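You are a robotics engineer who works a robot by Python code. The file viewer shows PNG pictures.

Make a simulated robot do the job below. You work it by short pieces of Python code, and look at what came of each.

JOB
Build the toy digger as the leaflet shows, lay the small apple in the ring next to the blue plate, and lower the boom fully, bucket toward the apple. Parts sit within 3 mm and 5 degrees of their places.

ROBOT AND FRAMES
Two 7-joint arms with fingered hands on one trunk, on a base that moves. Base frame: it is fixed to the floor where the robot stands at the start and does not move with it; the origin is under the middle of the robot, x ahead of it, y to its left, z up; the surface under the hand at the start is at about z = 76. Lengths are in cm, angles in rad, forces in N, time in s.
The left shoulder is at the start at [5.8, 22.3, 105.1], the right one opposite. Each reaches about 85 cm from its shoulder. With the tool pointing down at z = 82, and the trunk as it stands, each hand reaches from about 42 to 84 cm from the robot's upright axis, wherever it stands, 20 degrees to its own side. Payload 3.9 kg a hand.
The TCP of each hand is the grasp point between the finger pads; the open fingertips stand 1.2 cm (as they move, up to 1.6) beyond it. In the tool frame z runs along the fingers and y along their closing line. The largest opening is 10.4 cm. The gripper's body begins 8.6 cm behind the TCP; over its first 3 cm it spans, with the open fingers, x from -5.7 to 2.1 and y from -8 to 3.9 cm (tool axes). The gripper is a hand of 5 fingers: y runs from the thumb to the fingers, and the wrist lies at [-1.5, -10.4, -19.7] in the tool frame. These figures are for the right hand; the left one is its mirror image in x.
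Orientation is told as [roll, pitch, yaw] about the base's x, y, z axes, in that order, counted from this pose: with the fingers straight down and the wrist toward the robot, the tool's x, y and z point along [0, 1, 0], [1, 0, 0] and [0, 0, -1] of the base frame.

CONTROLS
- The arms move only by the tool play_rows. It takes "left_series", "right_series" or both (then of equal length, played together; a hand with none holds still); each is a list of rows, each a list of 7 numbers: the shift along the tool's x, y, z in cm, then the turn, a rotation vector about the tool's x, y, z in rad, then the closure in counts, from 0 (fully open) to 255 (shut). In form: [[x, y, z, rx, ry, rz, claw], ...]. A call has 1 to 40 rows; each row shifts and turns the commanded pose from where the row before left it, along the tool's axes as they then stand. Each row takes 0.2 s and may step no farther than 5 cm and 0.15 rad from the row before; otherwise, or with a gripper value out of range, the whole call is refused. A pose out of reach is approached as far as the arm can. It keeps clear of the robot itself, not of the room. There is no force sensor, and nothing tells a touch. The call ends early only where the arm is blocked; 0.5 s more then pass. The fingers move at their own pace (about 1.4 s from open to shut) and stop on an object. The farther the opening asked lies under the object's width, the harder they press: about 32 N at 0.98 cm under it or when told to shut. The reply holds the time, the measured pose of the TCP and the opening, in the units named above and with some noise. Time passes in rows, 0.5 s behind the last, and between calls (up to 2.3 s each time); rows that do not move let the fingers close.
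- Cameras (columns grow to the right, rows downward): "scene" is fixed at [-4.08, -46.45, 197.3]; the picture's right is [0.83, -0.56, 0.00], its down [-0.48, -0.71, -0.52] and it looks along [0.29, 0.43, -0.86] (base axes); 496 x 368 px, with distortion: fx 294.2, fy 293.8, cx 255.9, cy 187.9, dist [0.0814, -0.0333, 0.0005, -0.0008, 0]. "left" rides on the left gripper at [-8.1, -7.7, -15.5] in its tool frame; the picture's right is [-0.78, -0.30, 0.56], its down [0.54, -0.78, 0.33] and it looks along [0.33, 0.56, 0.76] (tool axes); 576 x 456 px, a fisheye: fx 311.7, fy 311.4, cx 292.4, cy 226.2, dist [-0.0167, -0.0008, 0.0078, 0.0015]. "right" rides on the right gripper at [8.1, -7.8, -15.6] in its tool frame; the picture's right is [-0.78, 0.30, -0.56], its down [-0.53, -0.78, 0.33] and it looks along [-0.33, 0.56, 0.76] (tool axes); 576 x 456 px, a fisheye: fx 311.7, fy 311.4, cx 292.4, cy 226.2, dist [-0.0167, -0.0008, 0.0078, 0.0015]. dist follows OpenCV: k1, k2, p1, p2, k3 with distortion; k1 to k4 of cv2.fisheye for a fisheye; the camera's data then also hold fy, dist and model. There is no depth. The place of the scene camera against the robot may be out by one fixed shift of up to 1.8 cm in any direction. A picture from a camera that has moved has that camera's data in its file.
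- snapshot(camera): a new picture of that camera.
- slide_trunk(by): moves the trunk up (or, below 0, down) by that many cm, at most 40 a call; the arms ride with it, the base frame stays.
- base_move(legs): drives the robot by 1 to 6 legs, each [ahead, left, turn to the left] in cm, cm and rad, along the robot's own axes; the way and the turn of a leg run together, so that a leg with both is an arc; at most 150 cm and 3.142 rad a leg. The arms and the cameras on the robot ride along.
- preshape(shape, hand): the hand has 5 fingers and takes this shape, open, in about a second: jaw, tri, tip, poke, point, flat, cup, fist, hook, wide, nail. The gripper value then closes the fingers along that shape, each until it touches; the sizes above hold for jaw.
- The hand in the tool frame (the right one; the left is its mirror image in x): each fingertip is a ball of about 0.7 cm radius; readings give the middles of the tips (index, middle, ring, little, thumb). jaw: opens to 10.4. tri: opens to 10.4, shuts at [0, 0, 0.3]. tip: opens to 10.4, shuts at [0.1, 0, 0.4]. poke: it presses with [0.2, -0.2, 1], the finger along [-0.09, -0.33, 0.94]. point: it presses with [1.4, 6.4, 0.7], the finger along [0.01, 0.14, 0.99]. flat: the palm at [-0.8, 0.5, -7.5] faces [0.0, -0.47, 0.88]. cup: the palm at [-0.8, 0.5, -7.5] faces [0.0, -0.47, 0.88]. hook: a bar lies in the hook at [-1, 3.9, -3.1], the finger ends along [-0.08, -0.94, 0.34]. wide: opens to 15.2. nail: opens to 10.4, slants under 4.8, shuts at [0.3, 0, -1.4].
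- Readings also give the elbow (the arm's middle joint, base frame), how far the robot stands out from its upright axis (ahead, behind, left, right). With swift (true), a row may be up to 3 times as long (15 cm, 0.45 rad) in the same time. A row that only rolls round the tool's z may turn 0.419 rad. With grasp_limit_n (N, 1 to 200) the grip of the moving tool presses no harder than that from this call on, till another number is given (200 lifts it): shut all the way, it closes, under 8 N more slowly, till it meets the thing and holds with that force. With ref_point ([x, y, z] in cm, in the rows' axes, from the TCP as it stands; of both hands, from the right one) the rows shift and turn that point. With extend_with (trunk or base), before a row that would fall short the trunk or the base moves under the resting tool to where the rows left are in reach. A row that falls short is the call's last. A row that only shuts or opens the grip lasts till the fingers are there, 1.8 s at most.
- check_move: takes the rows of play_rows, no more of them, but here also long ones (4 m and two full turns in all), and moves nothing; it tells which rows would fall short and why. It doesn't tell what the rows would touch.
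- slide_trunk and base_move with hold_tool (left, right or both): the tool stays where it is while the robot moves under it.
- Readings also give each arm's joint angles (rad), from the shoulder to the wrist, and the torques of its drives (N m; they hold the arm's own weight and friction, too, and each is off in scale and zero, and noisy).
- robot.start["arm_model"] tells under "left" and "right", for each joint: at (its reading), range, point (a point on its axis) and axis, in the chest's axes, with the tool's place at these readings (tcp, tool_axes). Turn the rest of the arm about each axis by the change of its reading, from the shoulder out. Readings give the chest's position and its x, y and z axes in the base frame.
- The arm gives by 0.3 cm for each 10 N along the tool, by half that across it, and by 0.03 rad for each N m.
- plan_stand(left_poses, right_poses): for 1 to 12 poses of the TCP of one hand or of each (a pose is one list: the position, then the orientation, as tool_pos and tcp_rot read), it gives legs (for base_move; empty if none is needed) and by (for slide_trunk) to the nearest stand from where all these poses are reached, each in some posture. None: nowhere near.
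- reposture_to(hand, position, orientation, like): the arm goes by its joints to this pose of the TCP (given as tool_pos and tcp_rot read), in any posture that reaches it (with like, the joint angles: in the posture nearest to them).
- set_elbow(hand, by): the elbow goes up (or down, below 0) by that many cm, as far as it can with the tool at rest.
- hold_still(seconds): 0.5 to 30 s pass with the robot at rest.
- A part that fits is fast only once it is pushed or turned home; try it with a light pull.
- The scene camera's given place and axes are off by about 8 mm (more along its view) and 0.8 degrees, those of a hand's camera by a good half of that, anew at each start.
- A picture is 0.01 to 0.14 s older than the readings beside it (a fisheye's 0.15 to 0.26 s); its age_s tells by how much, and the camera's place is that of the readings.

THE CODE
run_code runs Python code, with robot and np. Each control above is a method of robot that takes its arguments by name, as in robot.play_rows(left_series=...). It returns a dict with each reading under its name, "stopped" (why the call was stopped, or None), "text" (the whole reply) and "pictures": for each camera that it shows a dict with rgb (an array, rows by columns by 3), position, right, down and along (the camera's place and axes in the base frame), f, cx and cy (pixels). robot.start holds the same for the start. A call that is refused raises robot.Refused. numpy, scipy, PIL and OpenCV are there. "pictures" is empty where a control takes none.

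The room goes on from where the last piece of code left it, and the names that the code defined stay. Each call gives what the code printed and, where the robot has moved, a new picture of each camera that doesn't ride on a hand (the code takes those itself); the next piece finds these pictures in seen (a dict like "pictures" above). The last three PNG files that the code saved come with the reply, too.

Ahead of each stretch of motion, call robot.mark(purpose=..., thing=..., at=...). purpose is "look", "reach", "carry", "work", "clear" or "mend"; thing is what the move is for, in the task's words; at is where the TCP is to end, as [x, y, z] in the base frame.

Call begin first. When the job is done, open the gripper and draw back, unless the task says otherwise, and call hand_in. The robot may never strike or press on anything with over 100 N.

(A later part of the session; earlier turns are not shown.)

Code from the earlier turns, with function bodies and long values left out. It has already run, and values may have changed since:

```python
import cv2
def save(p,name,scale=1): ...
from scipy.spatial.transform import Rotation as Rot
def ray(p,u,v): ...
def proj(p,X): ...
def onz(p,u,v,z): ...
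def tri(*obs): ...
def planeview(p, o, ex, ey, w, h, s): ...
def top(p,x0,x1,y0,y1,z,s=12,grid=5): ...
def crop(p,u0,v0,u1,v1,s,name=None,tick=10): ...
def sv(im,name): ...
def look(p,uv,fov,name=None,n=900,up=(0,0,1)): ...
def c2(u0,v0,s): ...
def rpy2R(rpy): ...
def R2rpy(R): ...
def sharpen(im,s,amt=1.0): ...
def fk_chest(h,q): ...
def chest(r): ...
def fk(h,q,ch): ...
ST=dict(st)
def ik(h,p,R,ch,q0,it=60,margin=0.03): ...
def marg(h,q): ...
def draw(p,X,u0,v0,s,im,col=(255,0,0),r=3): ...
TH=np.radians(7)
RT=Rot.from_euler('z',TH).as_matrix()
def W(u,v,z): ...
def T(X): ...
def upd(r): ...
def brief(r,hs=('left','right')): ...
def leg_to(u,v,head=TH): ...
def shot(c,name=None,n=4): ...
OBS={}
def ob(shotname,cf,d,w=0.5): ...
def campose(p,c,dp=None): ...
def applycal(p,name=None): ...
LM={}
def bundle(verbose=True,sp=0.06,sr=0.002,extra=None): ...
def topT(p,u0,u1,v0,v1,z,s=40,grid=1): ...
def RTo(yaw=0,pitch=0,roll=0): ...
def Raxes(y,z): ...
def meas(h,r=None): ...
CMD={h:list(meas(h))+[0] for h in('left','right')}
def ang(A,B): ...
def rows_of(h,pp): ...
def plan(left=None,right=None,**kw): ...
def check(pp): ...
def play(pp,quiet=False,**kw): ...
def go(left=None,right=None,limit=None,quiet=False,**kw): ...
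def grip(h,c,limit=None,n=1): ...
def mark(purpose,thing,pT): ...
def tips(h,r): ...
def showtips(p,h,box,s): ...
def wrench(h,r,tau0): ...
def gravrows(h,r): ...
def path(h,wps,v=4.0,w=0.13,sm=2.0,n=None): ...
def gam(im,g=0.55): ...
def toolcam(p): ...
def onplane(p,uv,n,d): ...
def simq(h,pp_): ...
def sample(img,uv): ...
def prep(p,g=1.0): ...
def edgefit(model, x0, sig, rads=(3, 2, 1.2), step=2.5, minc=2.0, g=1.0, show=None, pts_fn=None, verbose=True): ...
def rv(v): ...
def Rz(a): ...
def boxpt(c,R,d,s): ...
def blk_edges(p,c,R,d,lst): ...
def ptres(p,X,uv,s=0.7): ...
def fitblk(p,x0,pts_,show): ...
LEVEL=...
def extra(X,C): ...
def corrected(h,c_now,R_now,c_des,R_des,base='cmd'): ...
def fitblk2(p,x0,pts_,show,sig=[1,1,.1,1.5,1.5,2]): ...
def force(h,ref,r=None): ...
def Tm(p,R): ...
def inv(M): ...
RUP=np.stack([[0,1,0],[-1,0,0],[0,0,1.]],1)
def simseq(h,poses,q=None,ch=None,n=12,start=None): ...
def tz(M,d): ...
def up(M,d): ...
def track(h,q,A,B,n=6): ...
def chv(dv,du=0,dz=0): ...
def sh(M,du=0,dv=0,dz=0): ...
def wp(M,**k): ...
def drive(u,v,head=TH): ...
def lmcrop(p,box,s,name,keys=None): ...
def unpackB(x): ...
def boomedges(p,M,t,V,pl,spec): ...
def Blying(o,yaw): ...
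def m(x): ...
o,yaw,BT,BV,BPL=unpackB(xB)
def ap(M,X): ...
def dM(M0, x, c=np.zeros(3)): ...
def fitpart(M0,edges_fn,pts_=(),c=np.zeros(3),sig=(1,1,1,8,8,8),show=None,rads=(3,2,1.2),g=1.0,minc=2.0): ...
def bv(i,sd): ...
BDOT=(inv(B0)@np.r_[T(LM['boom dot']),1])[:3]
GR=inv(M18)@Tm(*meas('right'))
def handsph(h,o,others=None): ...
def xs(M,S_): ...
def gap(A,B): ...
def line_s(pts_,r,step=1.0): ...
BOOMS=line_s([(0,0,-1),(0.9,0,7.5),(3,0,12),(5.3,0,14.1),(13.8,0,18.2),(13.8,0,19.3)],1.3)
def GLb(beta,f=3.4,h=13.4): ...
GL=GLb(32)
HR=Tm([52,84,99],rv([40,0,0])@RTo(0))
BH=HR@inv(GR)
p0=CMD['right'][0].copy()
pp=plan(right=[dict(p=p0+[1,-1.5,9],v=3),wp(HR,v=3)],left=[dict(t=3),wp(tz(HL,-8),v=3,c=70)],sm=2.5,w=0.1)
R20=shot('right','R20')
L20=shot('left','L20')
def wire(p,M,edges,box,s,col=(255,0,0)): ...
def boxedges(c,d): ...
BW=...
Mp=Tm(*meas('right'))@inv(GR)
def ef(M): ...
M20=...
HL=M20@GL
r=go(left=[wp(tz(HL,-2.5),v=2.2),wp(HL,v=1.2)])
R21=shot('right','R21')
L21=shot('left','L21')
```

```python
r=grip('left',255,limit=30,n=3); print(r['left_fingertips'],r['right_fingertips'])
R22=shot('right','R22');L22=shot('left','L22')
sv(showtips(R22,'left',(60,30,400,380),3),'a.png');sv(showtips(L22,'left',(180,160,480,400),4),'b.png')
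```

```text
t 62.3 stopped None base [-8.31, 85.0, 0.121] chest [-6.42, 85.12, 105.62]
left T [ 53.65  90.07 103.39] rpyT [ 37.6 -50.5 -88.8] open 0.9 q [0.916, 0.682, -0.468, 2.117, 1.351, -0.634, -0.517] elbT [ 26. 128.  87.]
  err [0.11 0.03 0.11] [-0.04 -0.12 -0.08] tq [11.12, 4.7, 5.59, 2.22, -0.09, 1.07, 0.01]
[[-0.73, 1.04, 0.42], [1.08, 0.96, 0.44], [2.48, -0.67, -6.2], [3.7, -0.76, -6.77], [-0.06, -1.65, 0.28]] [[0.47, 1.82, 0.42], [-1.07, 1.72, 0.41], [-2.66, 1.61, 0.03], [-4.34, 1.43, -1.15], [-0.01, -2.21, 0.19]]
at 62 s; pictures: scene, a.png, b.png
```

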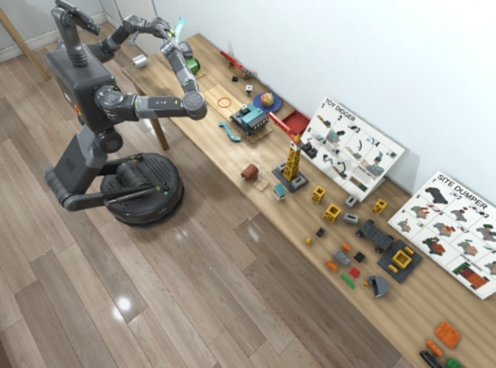

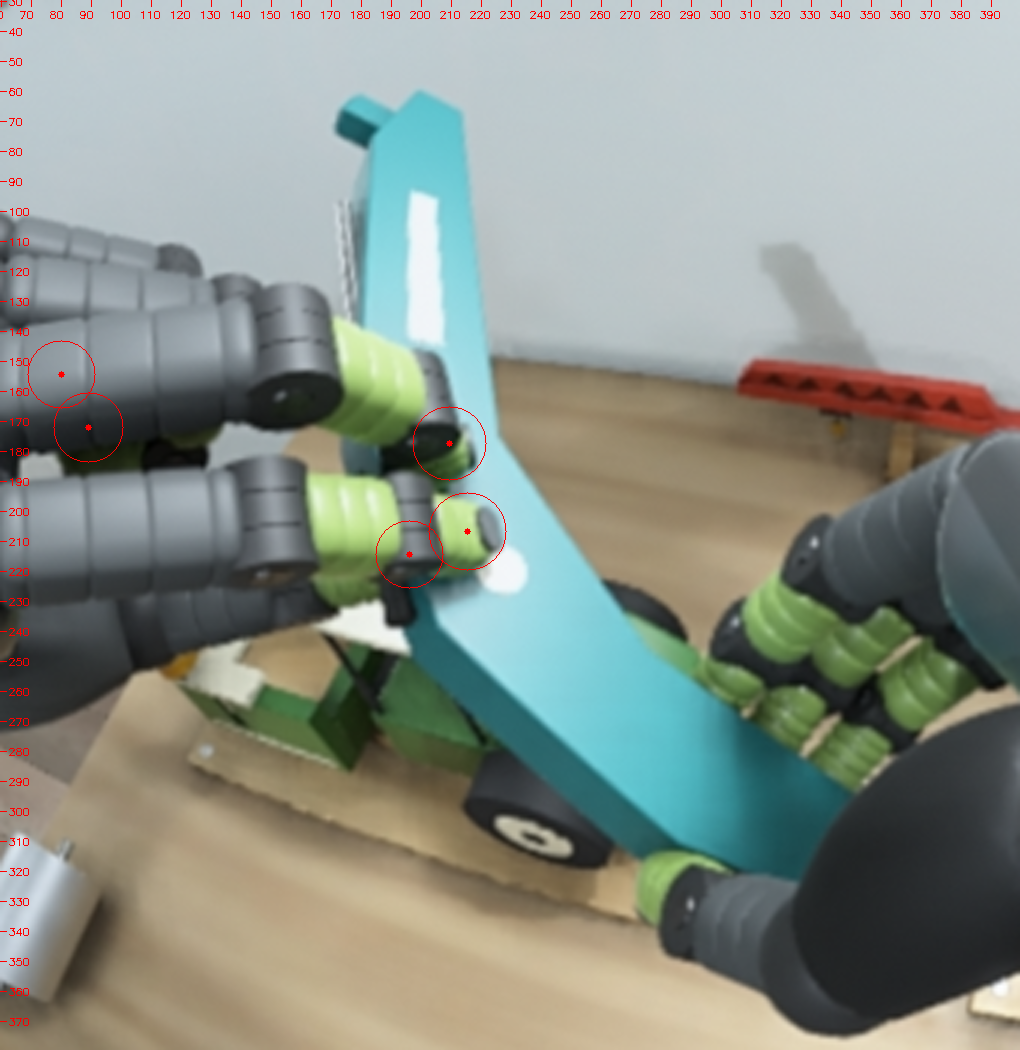

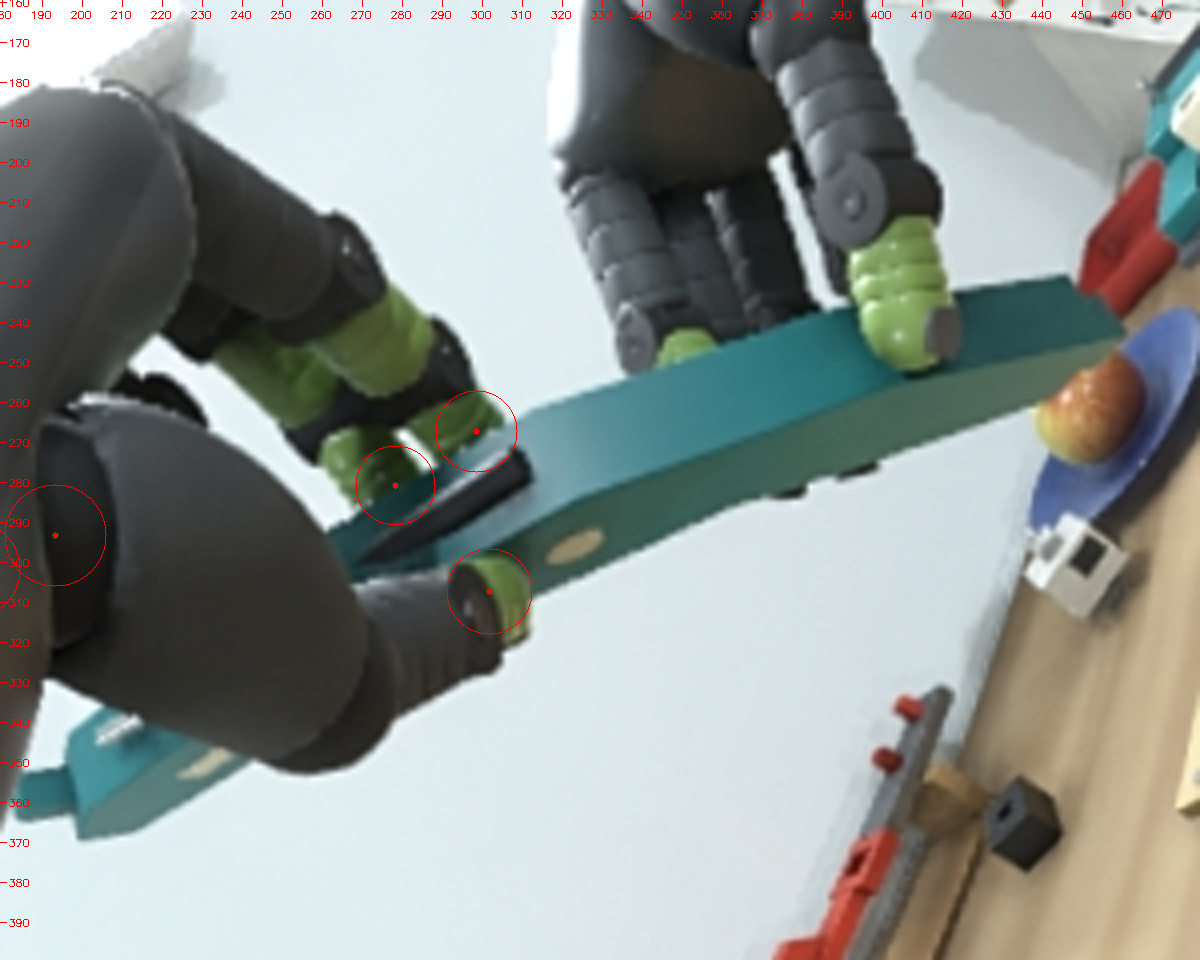

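```python
sc_=T((LM['sock2']+LM['sock4'])/2); print(sc_)
BF=Tm(sc_,Rz(0.4)@RUP)
b0=T([*ST['robot x, y, heading'][:2],0]); V2=39.0; dv=b0[1]-V2
Lcarry=sh(up(BF@GL,6),0,dv); Rpark=Tm([42,24+dv,95],RTo(8,-5))
HRc=Tm(*CMD['right'][:2])
pp=plan(right=[dict(c=110,t=3.5),wp(tz(HRc,-6),v=2),wp(Rpark,v=3.5,t=9)],left=[dict(t=6.5),wp(Lcarry,v=3.5)],sm=2,w=0.12)
check(pp)
for (pr,Rr,_),(pl_,Rl_,_) in list(zip(pp['right'],pp['left']))[3:]:
    A=xs(Tm(pr,Rr),handsph('right',6));Bl=xs(Tm(pl_,Rl_),handsph('left',2));Bo=xs(Tm(pl_,Rl_)@inv(GL),BOOMS)
    print(gap(A,Bl)[0],gap(Bo,A)[0],Bo[0,:3].round(0),end=' | ')
```

```text
[60.83248556 43.54226015 86.68612143]
[23, 23] every row is in reach
left fingertips at the last pose, as now bent (base frame): [[50.1, 99.9, 105.5], [49.8, 101.4, 106.4], [48.4, 98.9, 112.8], [48.3, 99.5, 113.8], [47.4, 100.1, 105.9]]
right fingertips at the last pose, as now bent (base frame): [[34.7, 75.9, 94.7], [35.1, 74.4, 94.7], [35.3, 72.8, 95.1], [35.6, 71.2, 96.3], [31.0, 74.4, 94.6]]
5.1 1.3 [52. 79. 94.] | 5.1 1.3 [52. 79. 94.] | 5.0 1.4 [52. 79. 94.] | 5.0 1.9 [52. 79. 94.] | 5.2 2.9 [52. 79. 94.] | 5.8 3.7 [53. 79. 94.] | 6.6 4.4 [54. 80. 93.] | 7.8 4.7 [55. 81. 93.] | 9.2 5.3 [56. 81. 93.] | 10.8 6.4 [57. 82. 93.] | 11.0 7.8 [58. 83. 93.] | 8.0 9.4 [58. 84. 92.] | 5.5 11.1 [59. 85. 92.] | 4.2 12.9 [60. 86. 92.] | 4.7 14.7 [60. 86. 92.] | 6.8 16.4 [60. 87. 92.] | 8.7 18.0 [61. 88. 92.] | 10.2 19.5 [61. 89. 92.] | 11.5 20.7 [61. 90. 92.] | 12.1 21.1 [61. 90. 92.] |
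at 62 s; pictures: scene
```

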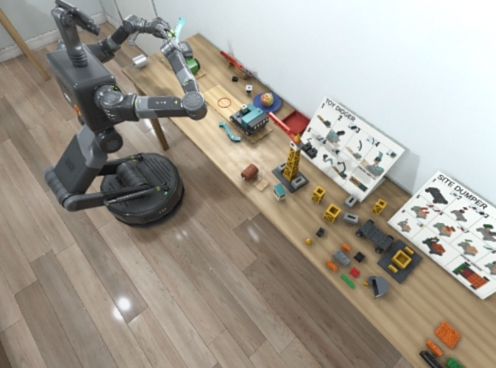

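```python
pp=plan(right=[dict(c=110,t=3.5),wp(tz(HRc,-6),v=2.2),wp(Rpark,v=3.5),dict(t=9)],left=[dict(t=8),wp(Lcarry,v=3.5)],sm=2,w=0.125)
print(len(pp['left']),min(gap(xs(Tm(a_[0],a_[1]),handsph('right',6)),xs(Tm(b_[0],b_[1]),handsph('left',2)))[0] for a_,b_ in list(zip(pp['right'],pp['left']))[8:]))
mark('carry','boom',(BF@GL)[:3,3])
r=play(pp); print(r['left_fingertips'])
L23=shot('left','L23');R23=shot('right','R23')
Mp=Tm(*meas('left'))@inv(GL)
sv(wire(R23,Mp,BW,(0,0,576,456),2),'a.png');sv(wire(L23,Mp,BW,(0,0,576,456),2),'b.png')
```

```text
24 7.4
t 69.5 stopped None base [-8.31, 85.0, 0.121] chest [-6.4, 85.11, 105.63]
left T [ 60.79  93.34 106.05] rpyT [32.   0.2  0.5] open 0.88 q [1.969, 0.143, -1.29, 1.332, 0.831, -2.026, 0.691] elbT [ 40. 110. 113.]
right T [42.   70.46 94.88] rpyT [ 0.2 -5.   8. ] open 5.89 q [1.944, 0.955, -1.389, 2.48, -1.943, 1.555, -1.761] elbT [ 28.  38. 110.]
  err [-0.02  0.02 -0.04] [-0.03  0.23  0.11] tq [16.95, 0.84, 5.35, -0.01, -0.84, -0.12, 0.1]
  err [-0.    0.08 -0.12] [ 0.22  0.05 -0.03] tq [9.95, -2.63, 5.02, -1.56, -0.84, 0.0, -0.07]
[[-0.72, 1.03, 0.41], [1.08, 0.96, 0.44], [2.49, -0.48, -6.61], [3.73, -0.58, -7.1], [0.06, -1.57, 0.17]]
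at 70 s; pictures: scene, a.png, b.png
```

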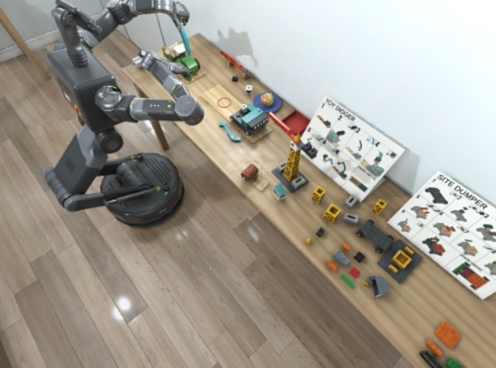

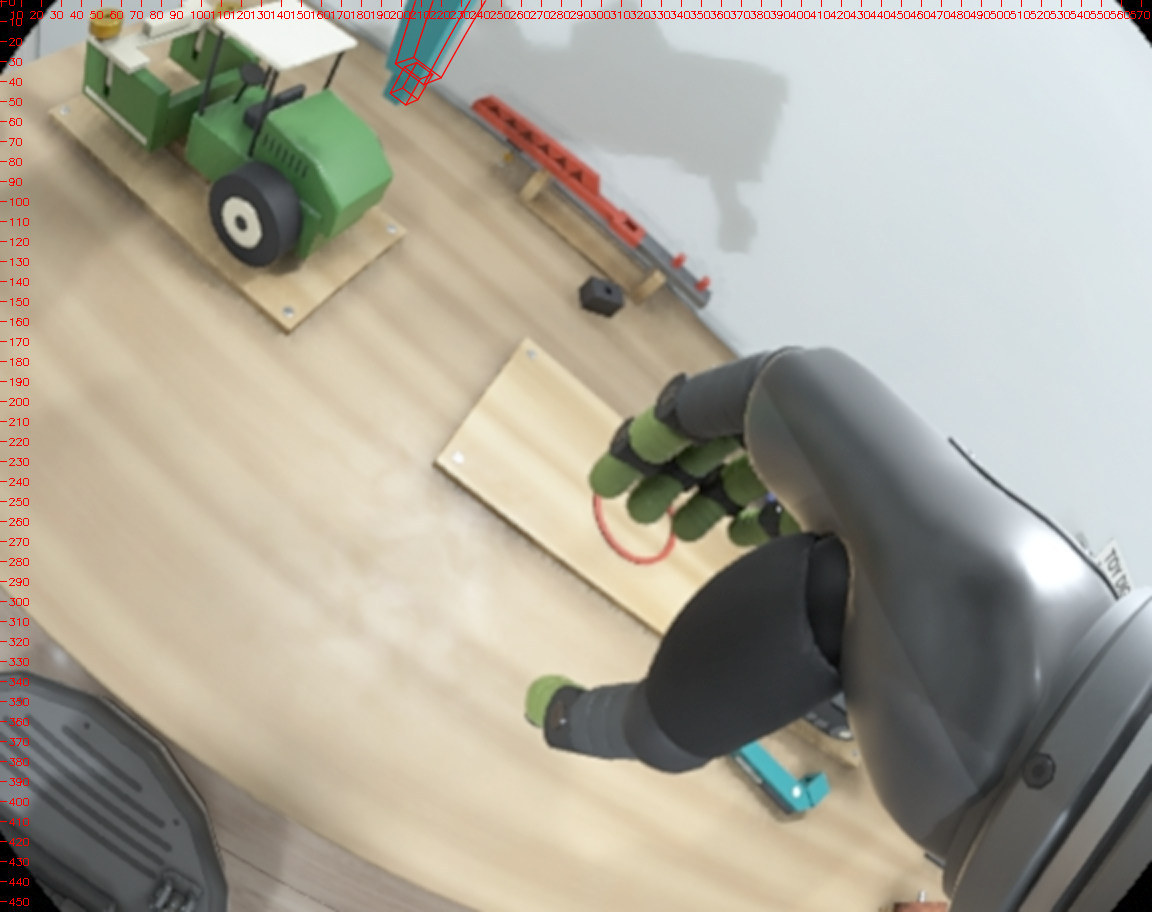

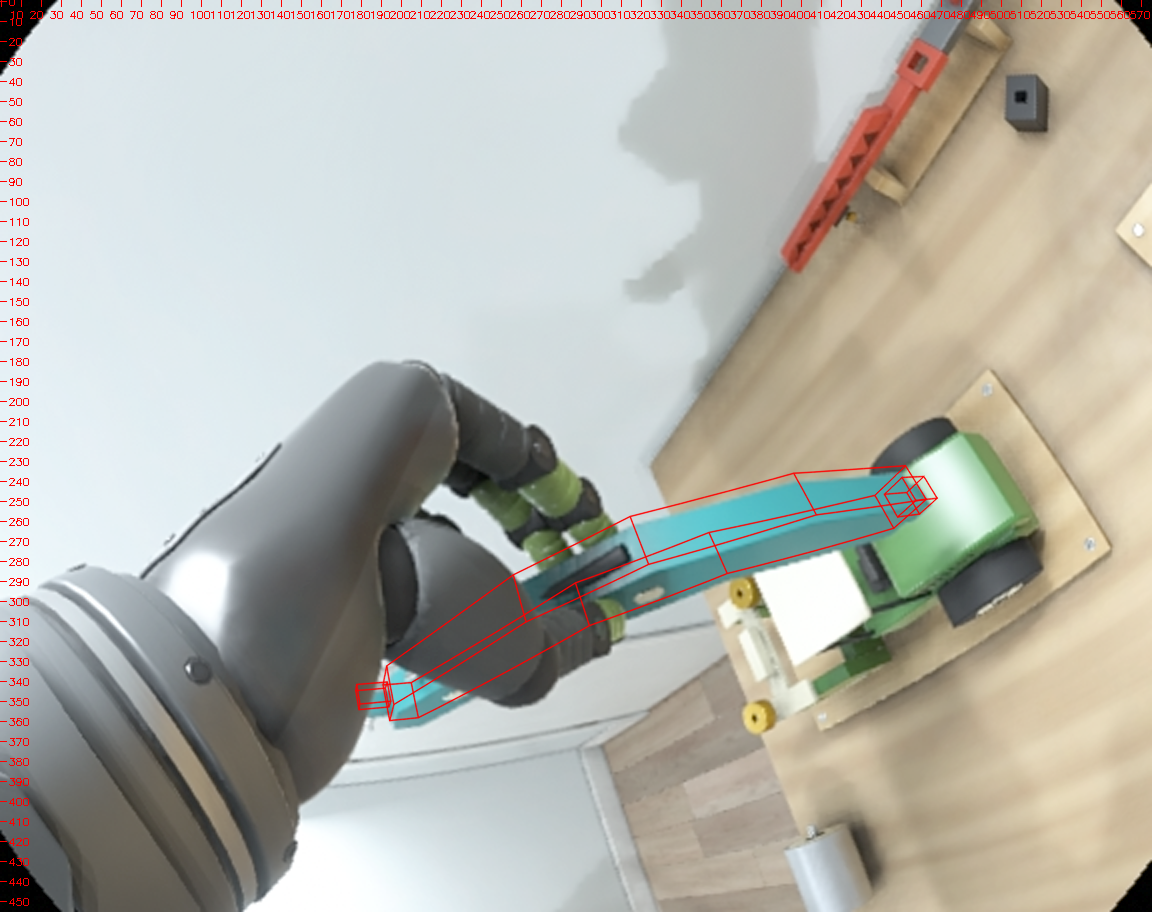

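```python
def drive(u,v,head=TH):
    rel={h:inv(Tm(*meas(h)))@Tm(*CMD[h][:2]) for h in CMD}
    r=upd(robot.base_move(legs=[leg_to(u,v,head)])); new=np.array(r['robot x, y, heading'])
    for h in CMD:
        M=Tm(*meas(h))@rel[h]; CMD[h][:2]=M[:3,3],M[:3,:3]
    brief(r); print('base T',T([new[0],new[1],0]).round(2),np.degrees(new[2]-TH).round(2),r['stopped']); return r
r=drive(b0[0],V2)
L24=shot('left','L24');R24=shot('right','R24')
Mp=Tm(*meas('left'))@inv(GL)
sv(wire(R24,Mp,BW,(0,0,576,456),2),'a.png');sv(wire(L24,Mp,BW,(0,0,576,456),2),'b.png')
```

```text
t 73.1 stopped None base [-2.7, 38.97, 0.124] chest [-0.61, 38.99, 105.6]
left T [ 60.86  47.26 106.06] rpyT [32.1  0.1  0.7] open 0.72 q [1.967, 0.145, -1.29, 1.332, 0.829, -2.025, 0.691] elbT [ 39.  64. 113.]
right T [42.13 24.26 95.02] rpyT [ 0.1 -5.   8.1] open 5.89 q [1.944, 0.953, -1.389, 2.48, -1.943, 1.555, -1.761] elbT [ 28.  -9. 110.]
base T [ 2.07 39.01  0.  ] 0.1 None
at 73 s; pictures: scene, a.png, b.png
```

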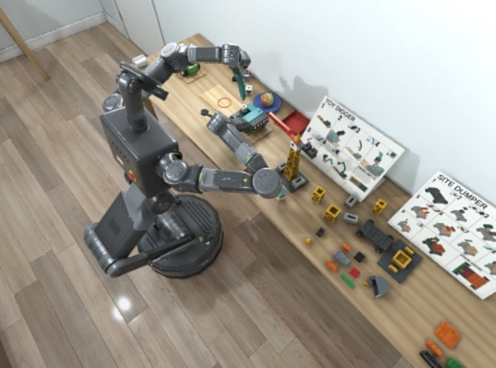

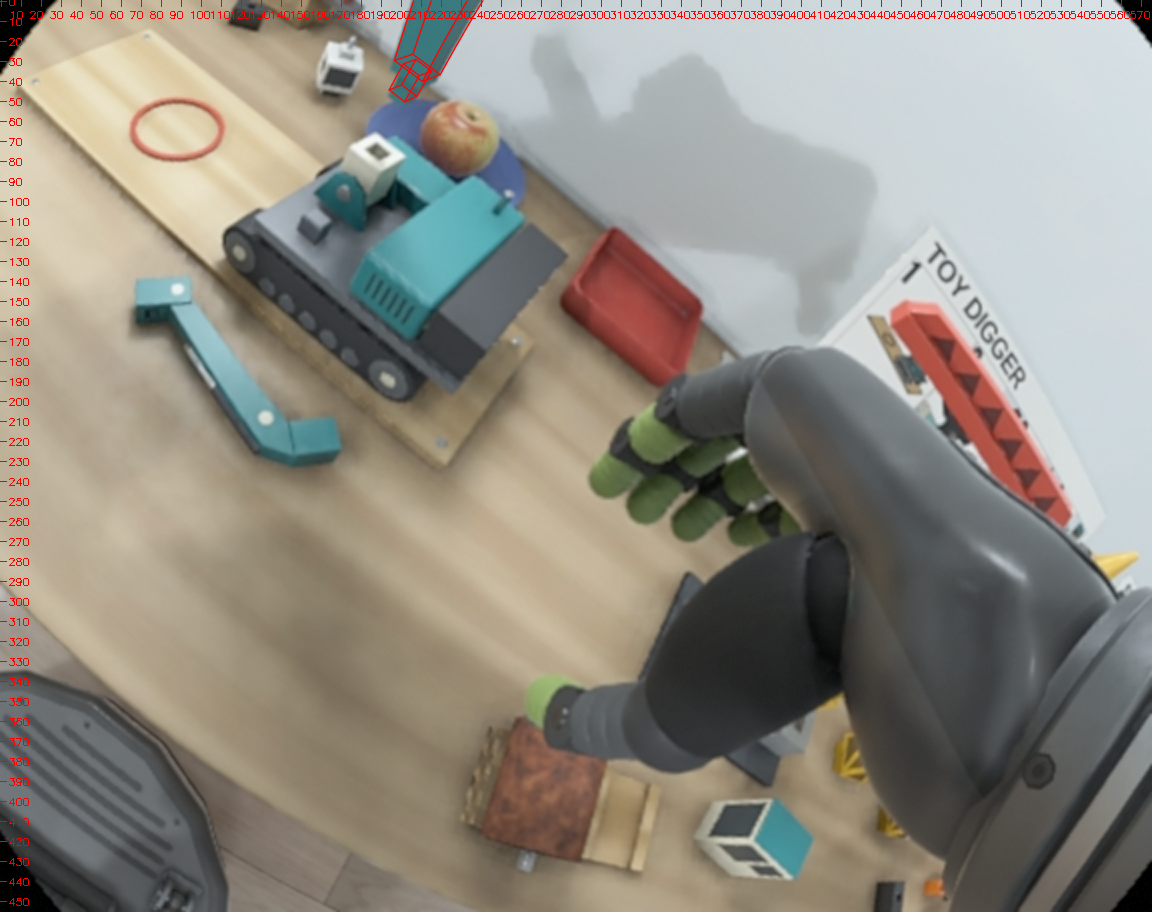

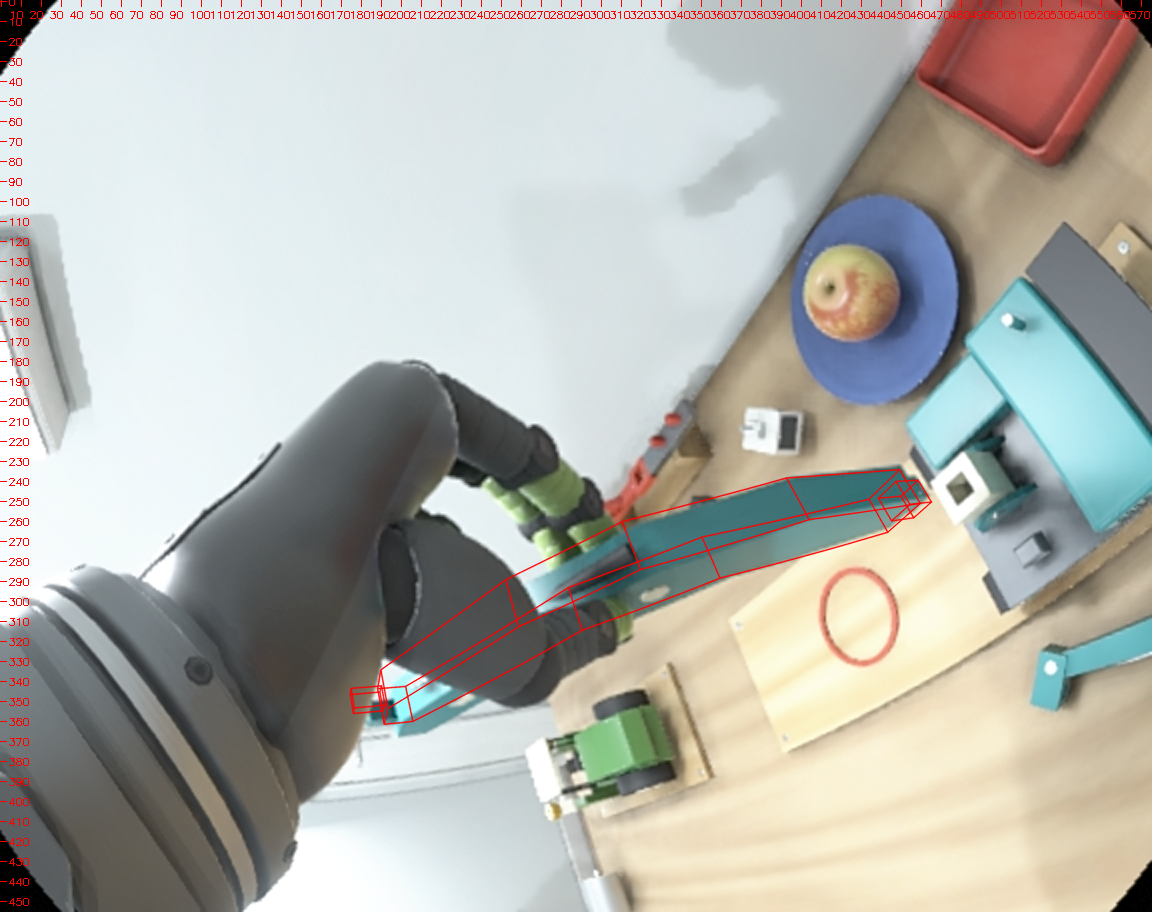

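```python
L24=shot('left','L24');R24=shot('right','R24')
lmcrop(L24,(400,100,576,360),6,'a.png',keys=[k for k in LM if not k.startswith('cw')])
lmcrop(R24,(60,0,290,240),6,'b.png',keys=[k for k in LM if not k.startswith('cw')])
sv(gam(crop(L24,175,215,480,375,5),0.8),'c.png')
```

```text
at 73 s; pictures: a.png, b.png, c.png
```

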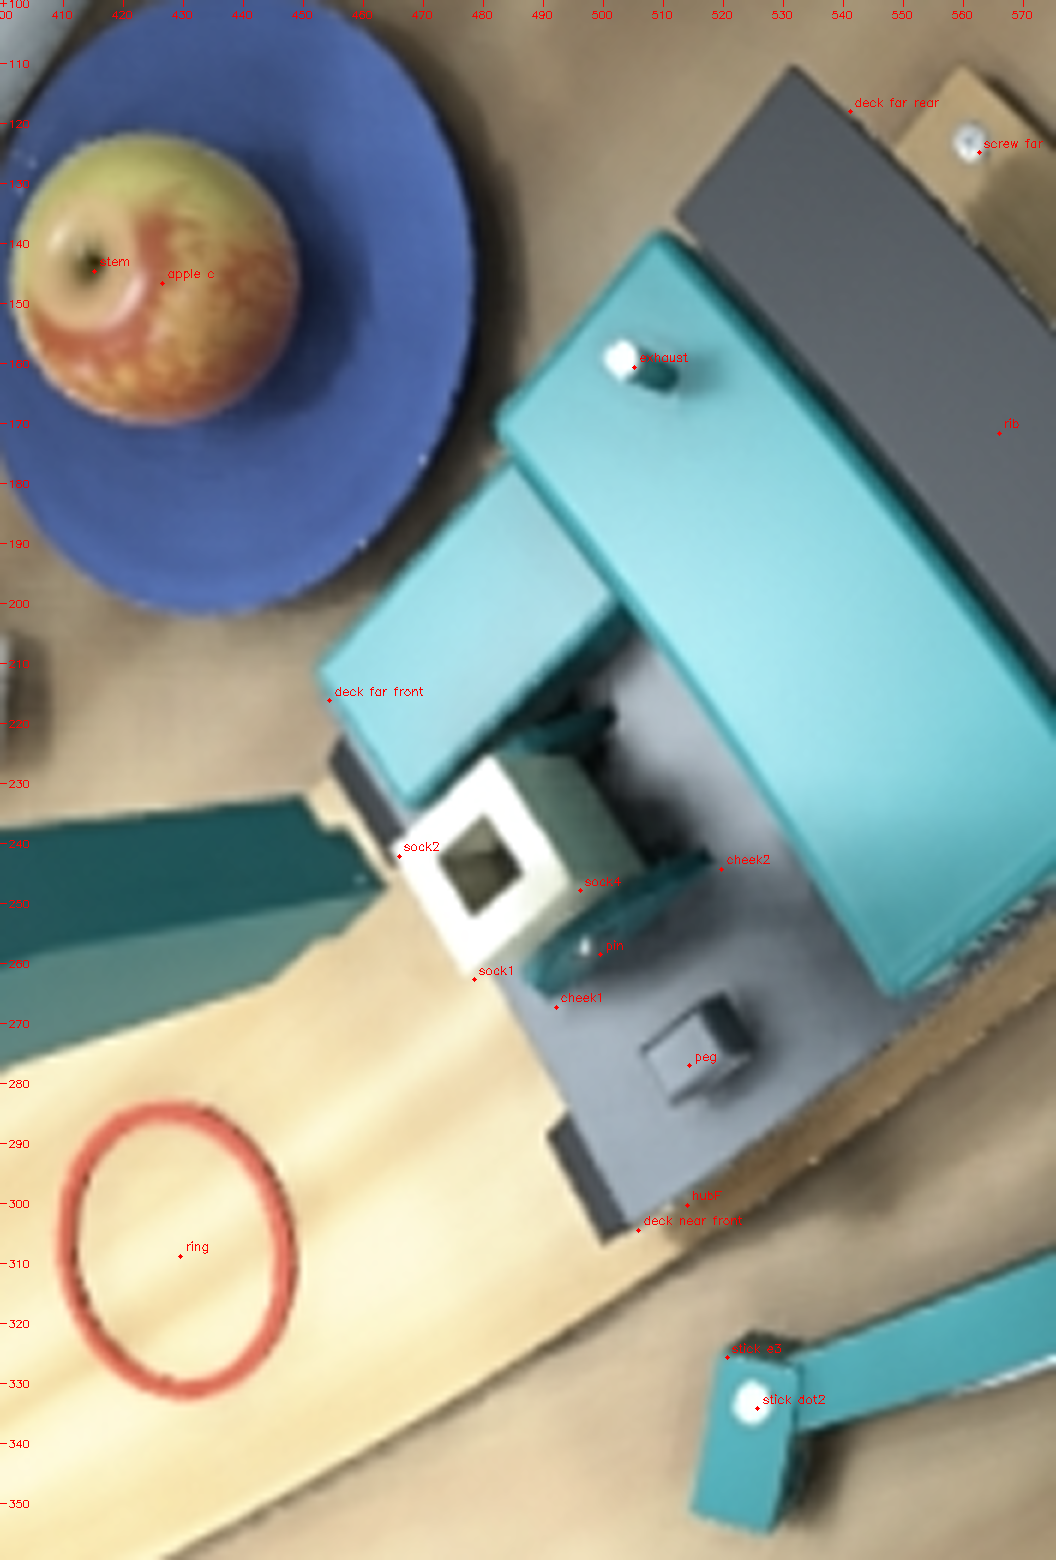

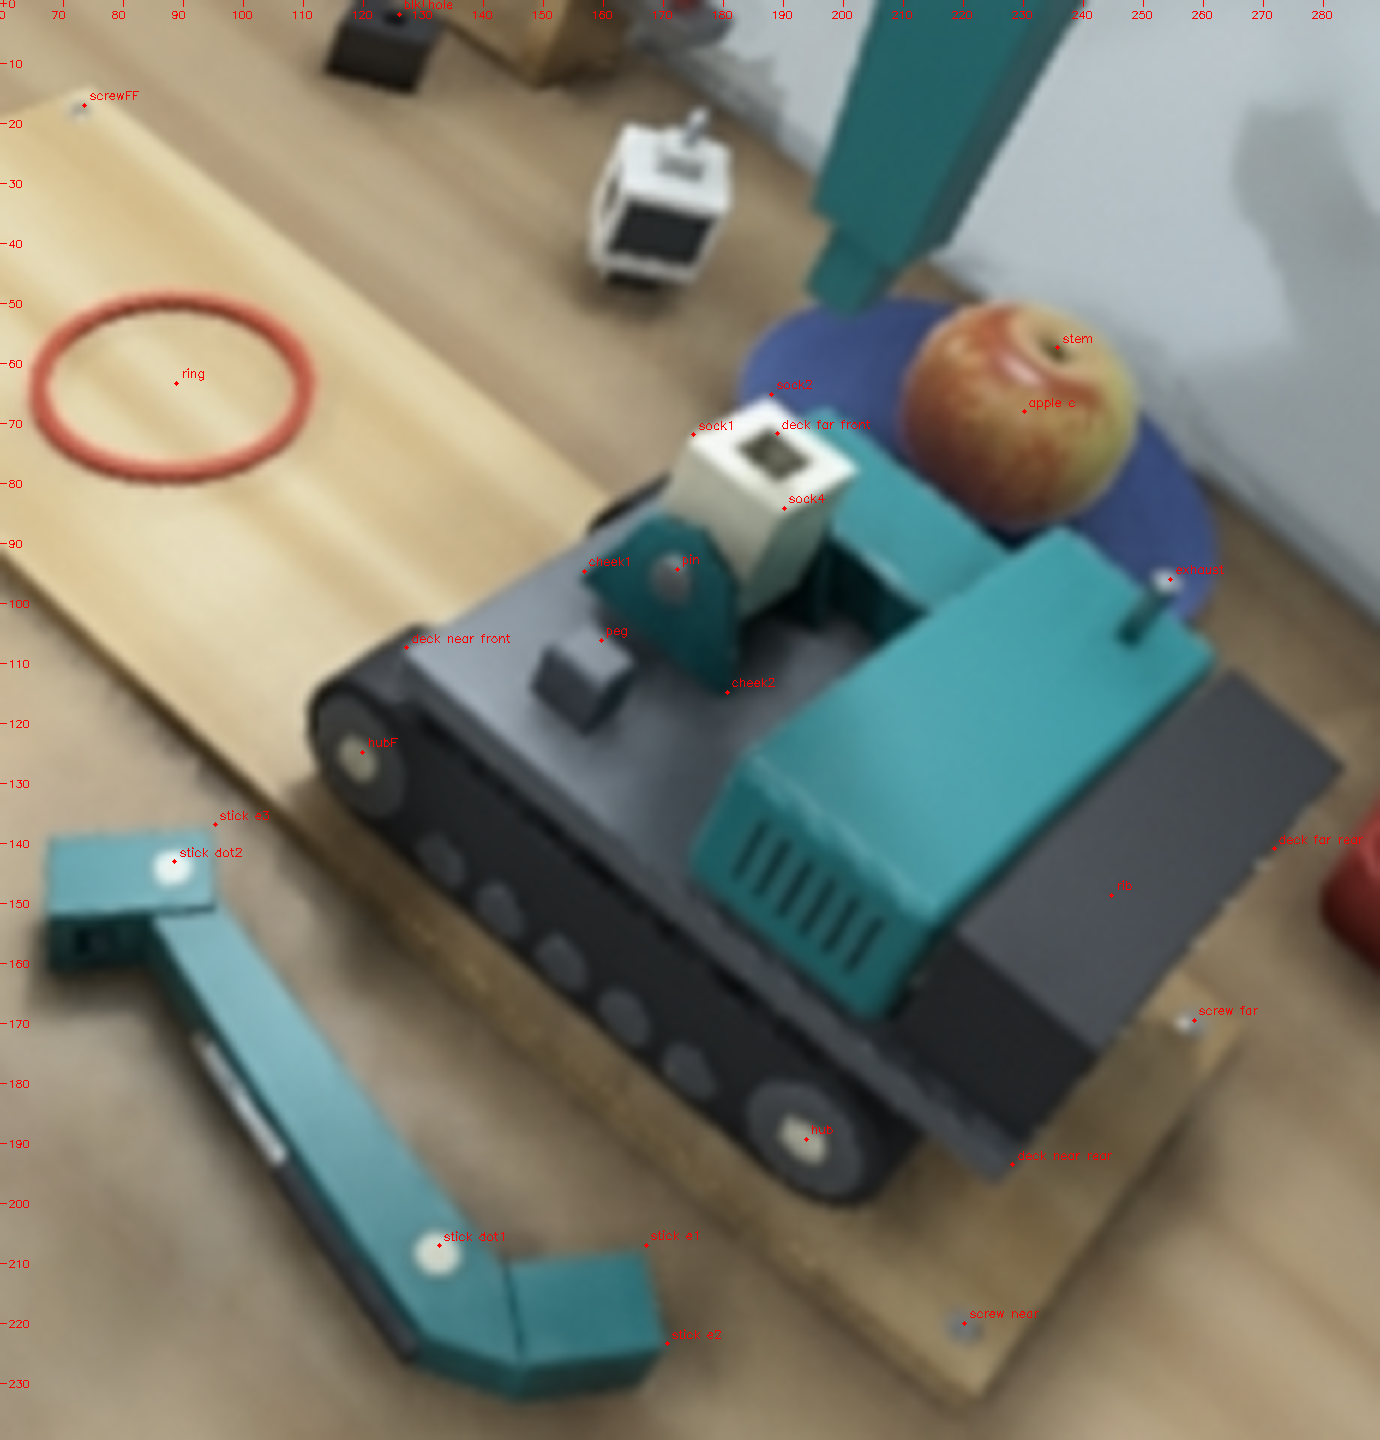

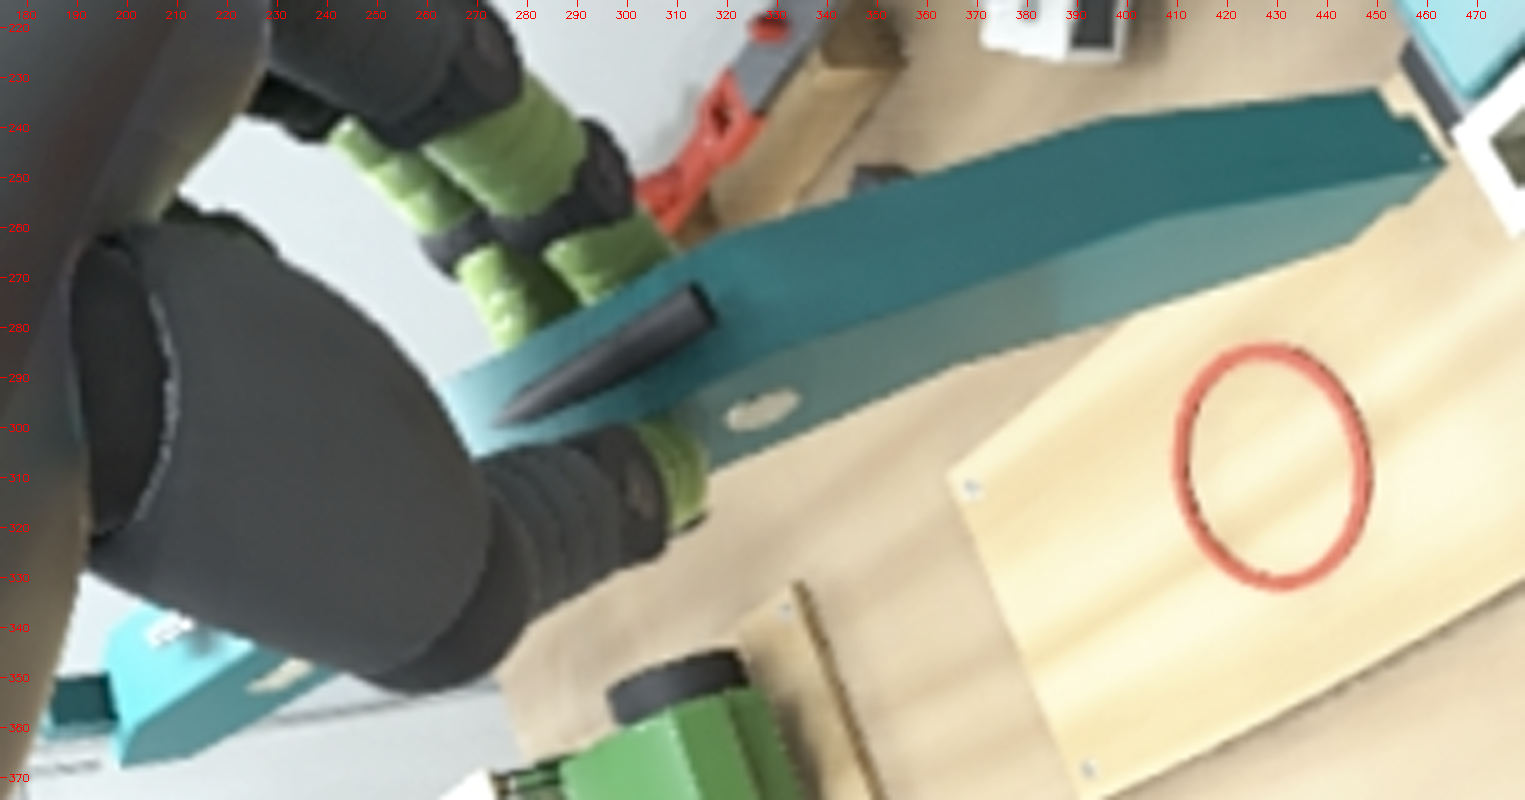

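```python
l24=c2(400,100,6);r24=c2(60,0,6);c24=c2(175,215,5)
ob('L24',l24,{'screw far':(970,142),'stem':(92,264),'apple c':(155,278),'exhaust':(622,360),'sock2':(388,848),'sock3':(494,753),'sock4':(571,883),'sock1':(467,977),'hole1':(473,916),'hole2':(437,859),'hole3':(486,812),'hole4':(523,871),'stick dot2':(752,1402),'ring':(177,1251),'cwT1':(794,64),'cwT2':(673,214)})
ob('L24',c24,{'screwFF':(970,489),'screwFN':(1088,769),'rscrew1':(785,608)},0.6); OBS['rscrew2']['L24']=OBS['rscrew1'].pop('L24')
ob('R24',r24,{'screwFF':(80,108),'ring':(172,389),'stem':(1056,351),'apple c':(1020,414),'exhaust':(1168,581),'sock1':(686,440),'sock2':(765,396),'sock3':(858,468),'sock4':(781,514),'hubF':(357,758),'hub':(803,1140),'screw near':(963,1326),'screw far':(1186,1022),'stick dot2':(172,868),'stick dot1':(438,1252),'pin':(673,579),'cwT1':(1346,768),'cwT2':(1236,668),'deck near front':(404,654),'stick e1':(642,1252),'stick e2':(667,1347)})
OBS['sock4'].pop('L1'); LEVEL[8]=['sock1','sock2','sock3','sock4','hole1','hole2','hole3','hole4']
print(proj(L24,LM['rscrew1']),proj(L24,LM['rscrew2']),c24(785,608))
bundle(False,extra=extra)
for k in('sock1','sock2','sock3','sock4','hole1','hole2','hole3','hole4','pin','peg','ring','apple c','cwT1','cwT2'): print(k,T(LM[k]).round(2))
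```

```text
[350.57028522 386.47027723] [332.33389263 337.35742561] (331.6, 336.2)
left [ 0.2584 -0.3303 -1.1032 -0.0007 -0.0024 -0.0048] +- [0.1465 0.1054 0.0929 0.0018 0.0018 0.0016]
right [-0.3607 -0.2752  0.7172  0.0006 -0.0061  0.0088] +- [0.1084 0.1216 0.102  0.0018 0.0017 0.0013]
scene [-0.  0.  0. -0.  0. -0.] +- [1.5   1.5   1.5   0.012 0.012 0.012]
cost 71.56552715317436 n 305
sock1 [59.59 44.81 86.71]
sock2 [62.18 44.85 86.7 ]
sock3 [62.17 42.25 86.71]
sock4 [59.62 42.29 86.71]
hole1 [60.26 44.17 86.7 ]
hole2 [61.51 44.19 86.71]
hole3 [61.53 42.92 86.71]
hole4 [60.26 42.9  86.7 ]
pin [59.05 43.54 84.18]
peg [56.54 43.27 83.97]
ring [60.8  60.78 76.71]
apple c [78.71 44.9  79.53]
cwT1 [66.67 30.72 85.66]
cwT2 [66.62 34.03 85.8 ]
at 73 s; pictures: none, as the robot has not moved
```

```python
SC=np.array([60.89,43.55,86.705]); SR=Rz(0.4); BF=Tm(SC,SR@RUP)
def sq(c,R,a,b=None):
    b=b or a; P_=[c+R@np.array([sx*a,sy*b,0]) for sx,sy in((-1,1),(1,1),(1,-1),(-1,-1))]; return [(P_[i],P_[(i+1)%4]) for i in range(4)]
SOCK=sq(SC,SR,1.28); HOLE=sq(SC,SR,0.63)
def align(p,edges,show=None,pts_=(),rads=(3,1.5,1.2),sp=0.07,sr=0.15,g=1.0):
    base={k:p[k].copy() for k in('position','right','down','along')}; prep(p,g)
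    def setp(x):
        D=rv(x[3:]);p['position']=base['position']+x[:3]
        for k in('right','down','along'): p[k]=D@base[k]
    def m(x): setp(x); return [(p,A,B,t0,t1) for A,B,t0,t1 in edges]
    def pf(x): setp(x); return np.concatenate([ptres(p,X,uv,w_) for X,uv,w_ in pts_])
    x=edgefit(m,np.zeros(6),[sp]*3+[sr]*3,rads=rads,step=1.5,show=show,pts_fn=pf if len(pts_) else None,g=g); setp(x)
def bspecL(p,M): return boomedges(p,M,BT,BV,BPL,[('o',0,-1,.05,.95),('o',1,-1,.05,.9),('o',0,1,.05,.95),('o',8,1,.05,.95),('o',7,1,.05,.5),('o',2,-1,.65,.95),('x',0,.05,.25),('o',9,1,.05,.3),('o',6,1,.03,.4),('o',5,1,.1,.9),('o',4,-1,.1,.9)])
def bspecR(p,M): return boomedges(p,M,BT,BV,BPL,[('o',8,1,.4,.95),('o',0,-1,.05,.6),('o',0,1,.05,.6),('pl',1,1,.3,.8),('pl',-1,-1,.5,.8),('ple',1,.25,.75)])
def report(M):
    d=inv(BF)@M; print('plug tip (u,v,z) - socket',(ap(M,[0,0,-BPL[2]])-SC).round(2),'rot',np.degrees(Rot.from_matrix(M[:3,:3]@BF[:3,:3].T).as_rotvec()).round(2))
BD2=BDOT*[1,-1,1]
P24=[(L24,BD2,c24(762,410),.6),(L24,bv(0,-1),c24(1377,87),.7),(L24,bv(9,1),c24(1354,241),.7),(L24,bv(5,1),c24(121,768),1),(R24,bv(9,1),r24(811,207),.7),(R24,bv(0,-1),r24(945,247),1)]
M24=fitpart(Tm(*meas('left'))@inv(GL),lambda M:bspecL(L24,M)+bspecR(R24,M),P24,c=np.array([0,0,0.]),show=[(L24,(175,215,480,375),4),(R24,(180,0,250,70),5)],rads=(2,1.5,1.2))
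report(M24); print((inv(M24)@Tm(*meas('left'))).round(2))
```

```text
x [ 0.127 -0.006 -0.474 -0.025 -1.454  1.621] 
sd [0.015 0.015 0.027 0.157 0.11  0.107] 
edges [(19, -0.16, 0.21), (27, 0.11, 0.29), (19, -0.16, 0.16), (30, -0.05, 0.16), (12, -0.05, 0.39), (7, 0.11, 0.42), (2, 0.21, 0.05), (2, -0.14, 0.0), (12, -0.1, 0.13), (4, 0.11, 0.07), (3, -0.15, 0.09), (12, -0.27, 0.17), (12, -0.03, 0.08), (12, 0.02, 0.06), (2, -0.23, 0.0), (2, 0.27, 0.1), 0]
pts [-0.9  0.1  0.   0.  -0.2  0.3 -0.4 -0.2 -0.2  0.6  0.4 -0.1]
plug tip (u,v,z) - socket [0.16 0.35 3.62] rot [ 0.11 -1.34  1.96]
[[ 0.85 -0.03  0.53  3.4 ]
 [-0.04 -1.    0.01 -0.32]
 [ 0.53 -0.03 -0.85 13.87]
 [ 0.    0.    0.    1.  ]]
at 73 s; pictures: fit.png
```

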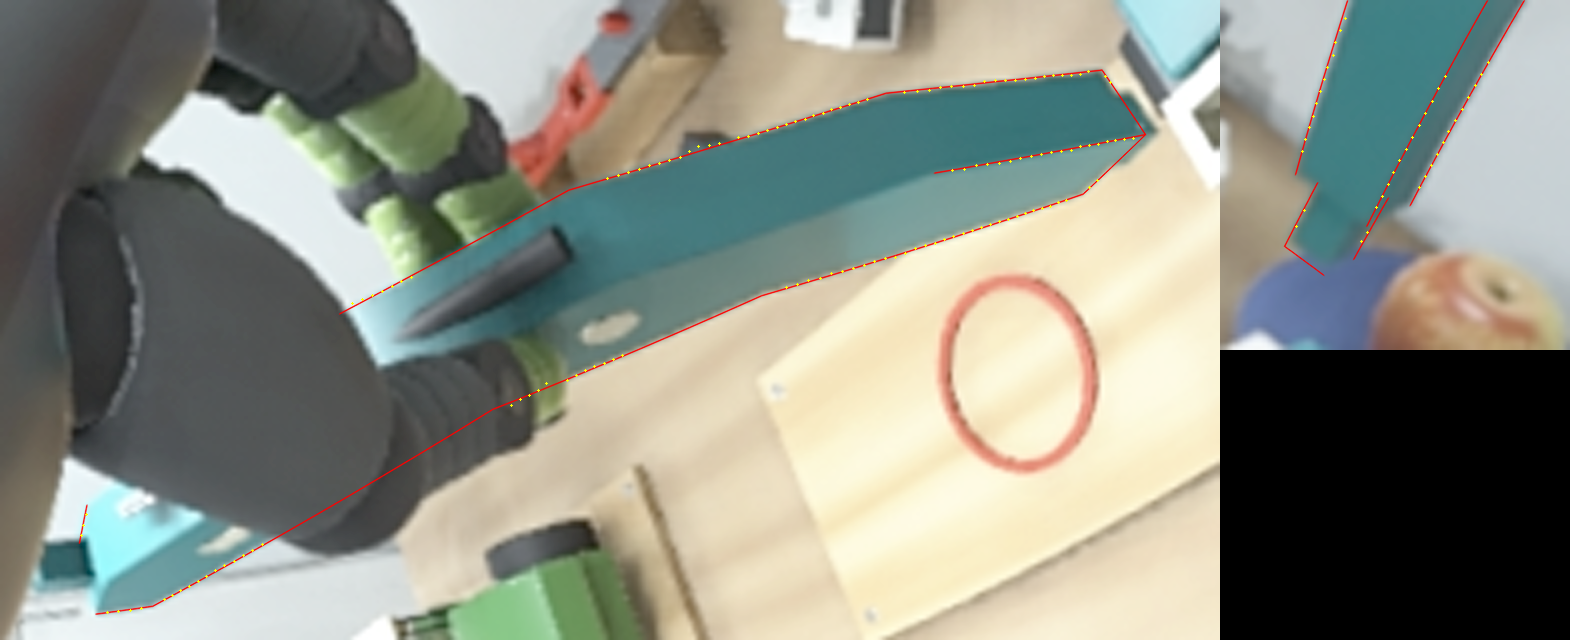

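```python
def corr(h,Mnow,Mdes,base='cmd'):
    return Mdes@inv(Mnow)@(Tm(*CMD[h][:2]) if base=='cmd' else Tm(*meas(h)))
Mt=corr('left',M24,up(BF,BPL[2]+0.5))
pp=plan(left=[wp(Mt,v=1.0)]); check(pp)
r=play(pp); print(r['left_fingertips'])
L25=shot('left','L25');R25=shot('right','R25')
Mp=Tm(*meas('left'))@inv(inv(M24)@Tm(*meas('left',L24['st'])))
SW=SOCK+HOLE
def wire2(p,M,E,box,s):
    im=wire(p,M,E,box,s); im2=wire(p,np.eye(4),SW,box,s,(0,0,255)); base=gam(crop(p,*box,s),0.75); msk=(im2!=base).any(2); im[msk]=im2[msk]; return im
sv(np.hstack([wire2(L25,Mp,BW,(420,205,510,285),8),wire2(R25,Mp,BW,(160,20,240,100),8)]),'a.png')
sv(np.hstack([crop(L25,420,205,510,285,8),crop(R25,160,20,240,100,8)]),'b.png')
```

```text
[6] every row is in reach
left fingertips at the last pose, as now bent (base frame): [[56.1, 53.5, 102.2], [55.9, 54.8, 103.1], [55.0, 52.6, 110.0], [54.7, 53.3, 111.0], [53.4, 53.9, 102.8]]
t 75.6 stopped None base [-2.7, 38.97, 0.124] chest [-0.73, 39.01, 105.77]
left T [ 61.31  46.86 103.11] rpyT [31.9  1.5 -1.2] open 0.71 q [2.012, 0.176, -1.459, 1.363, 0.981, -1.901, 0.777] elbT [ 39.  65. 114.]
  err [ 0.1  -0.07  0.14] [-0.13  0.27  0.18] tq [17.43, 0.26, 5.47, -0.96, -0.88, -0.12, 0.07]
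[[-0.9, 0.93, 0.36], [1.13, 0.89, 0.32], [2.49, -0.48, -6.61], [3.73, -0.58, -7.1], [-0.07, -1.65, 0.23]]
at 76 s; pictures: scene, a.png, b.png
```

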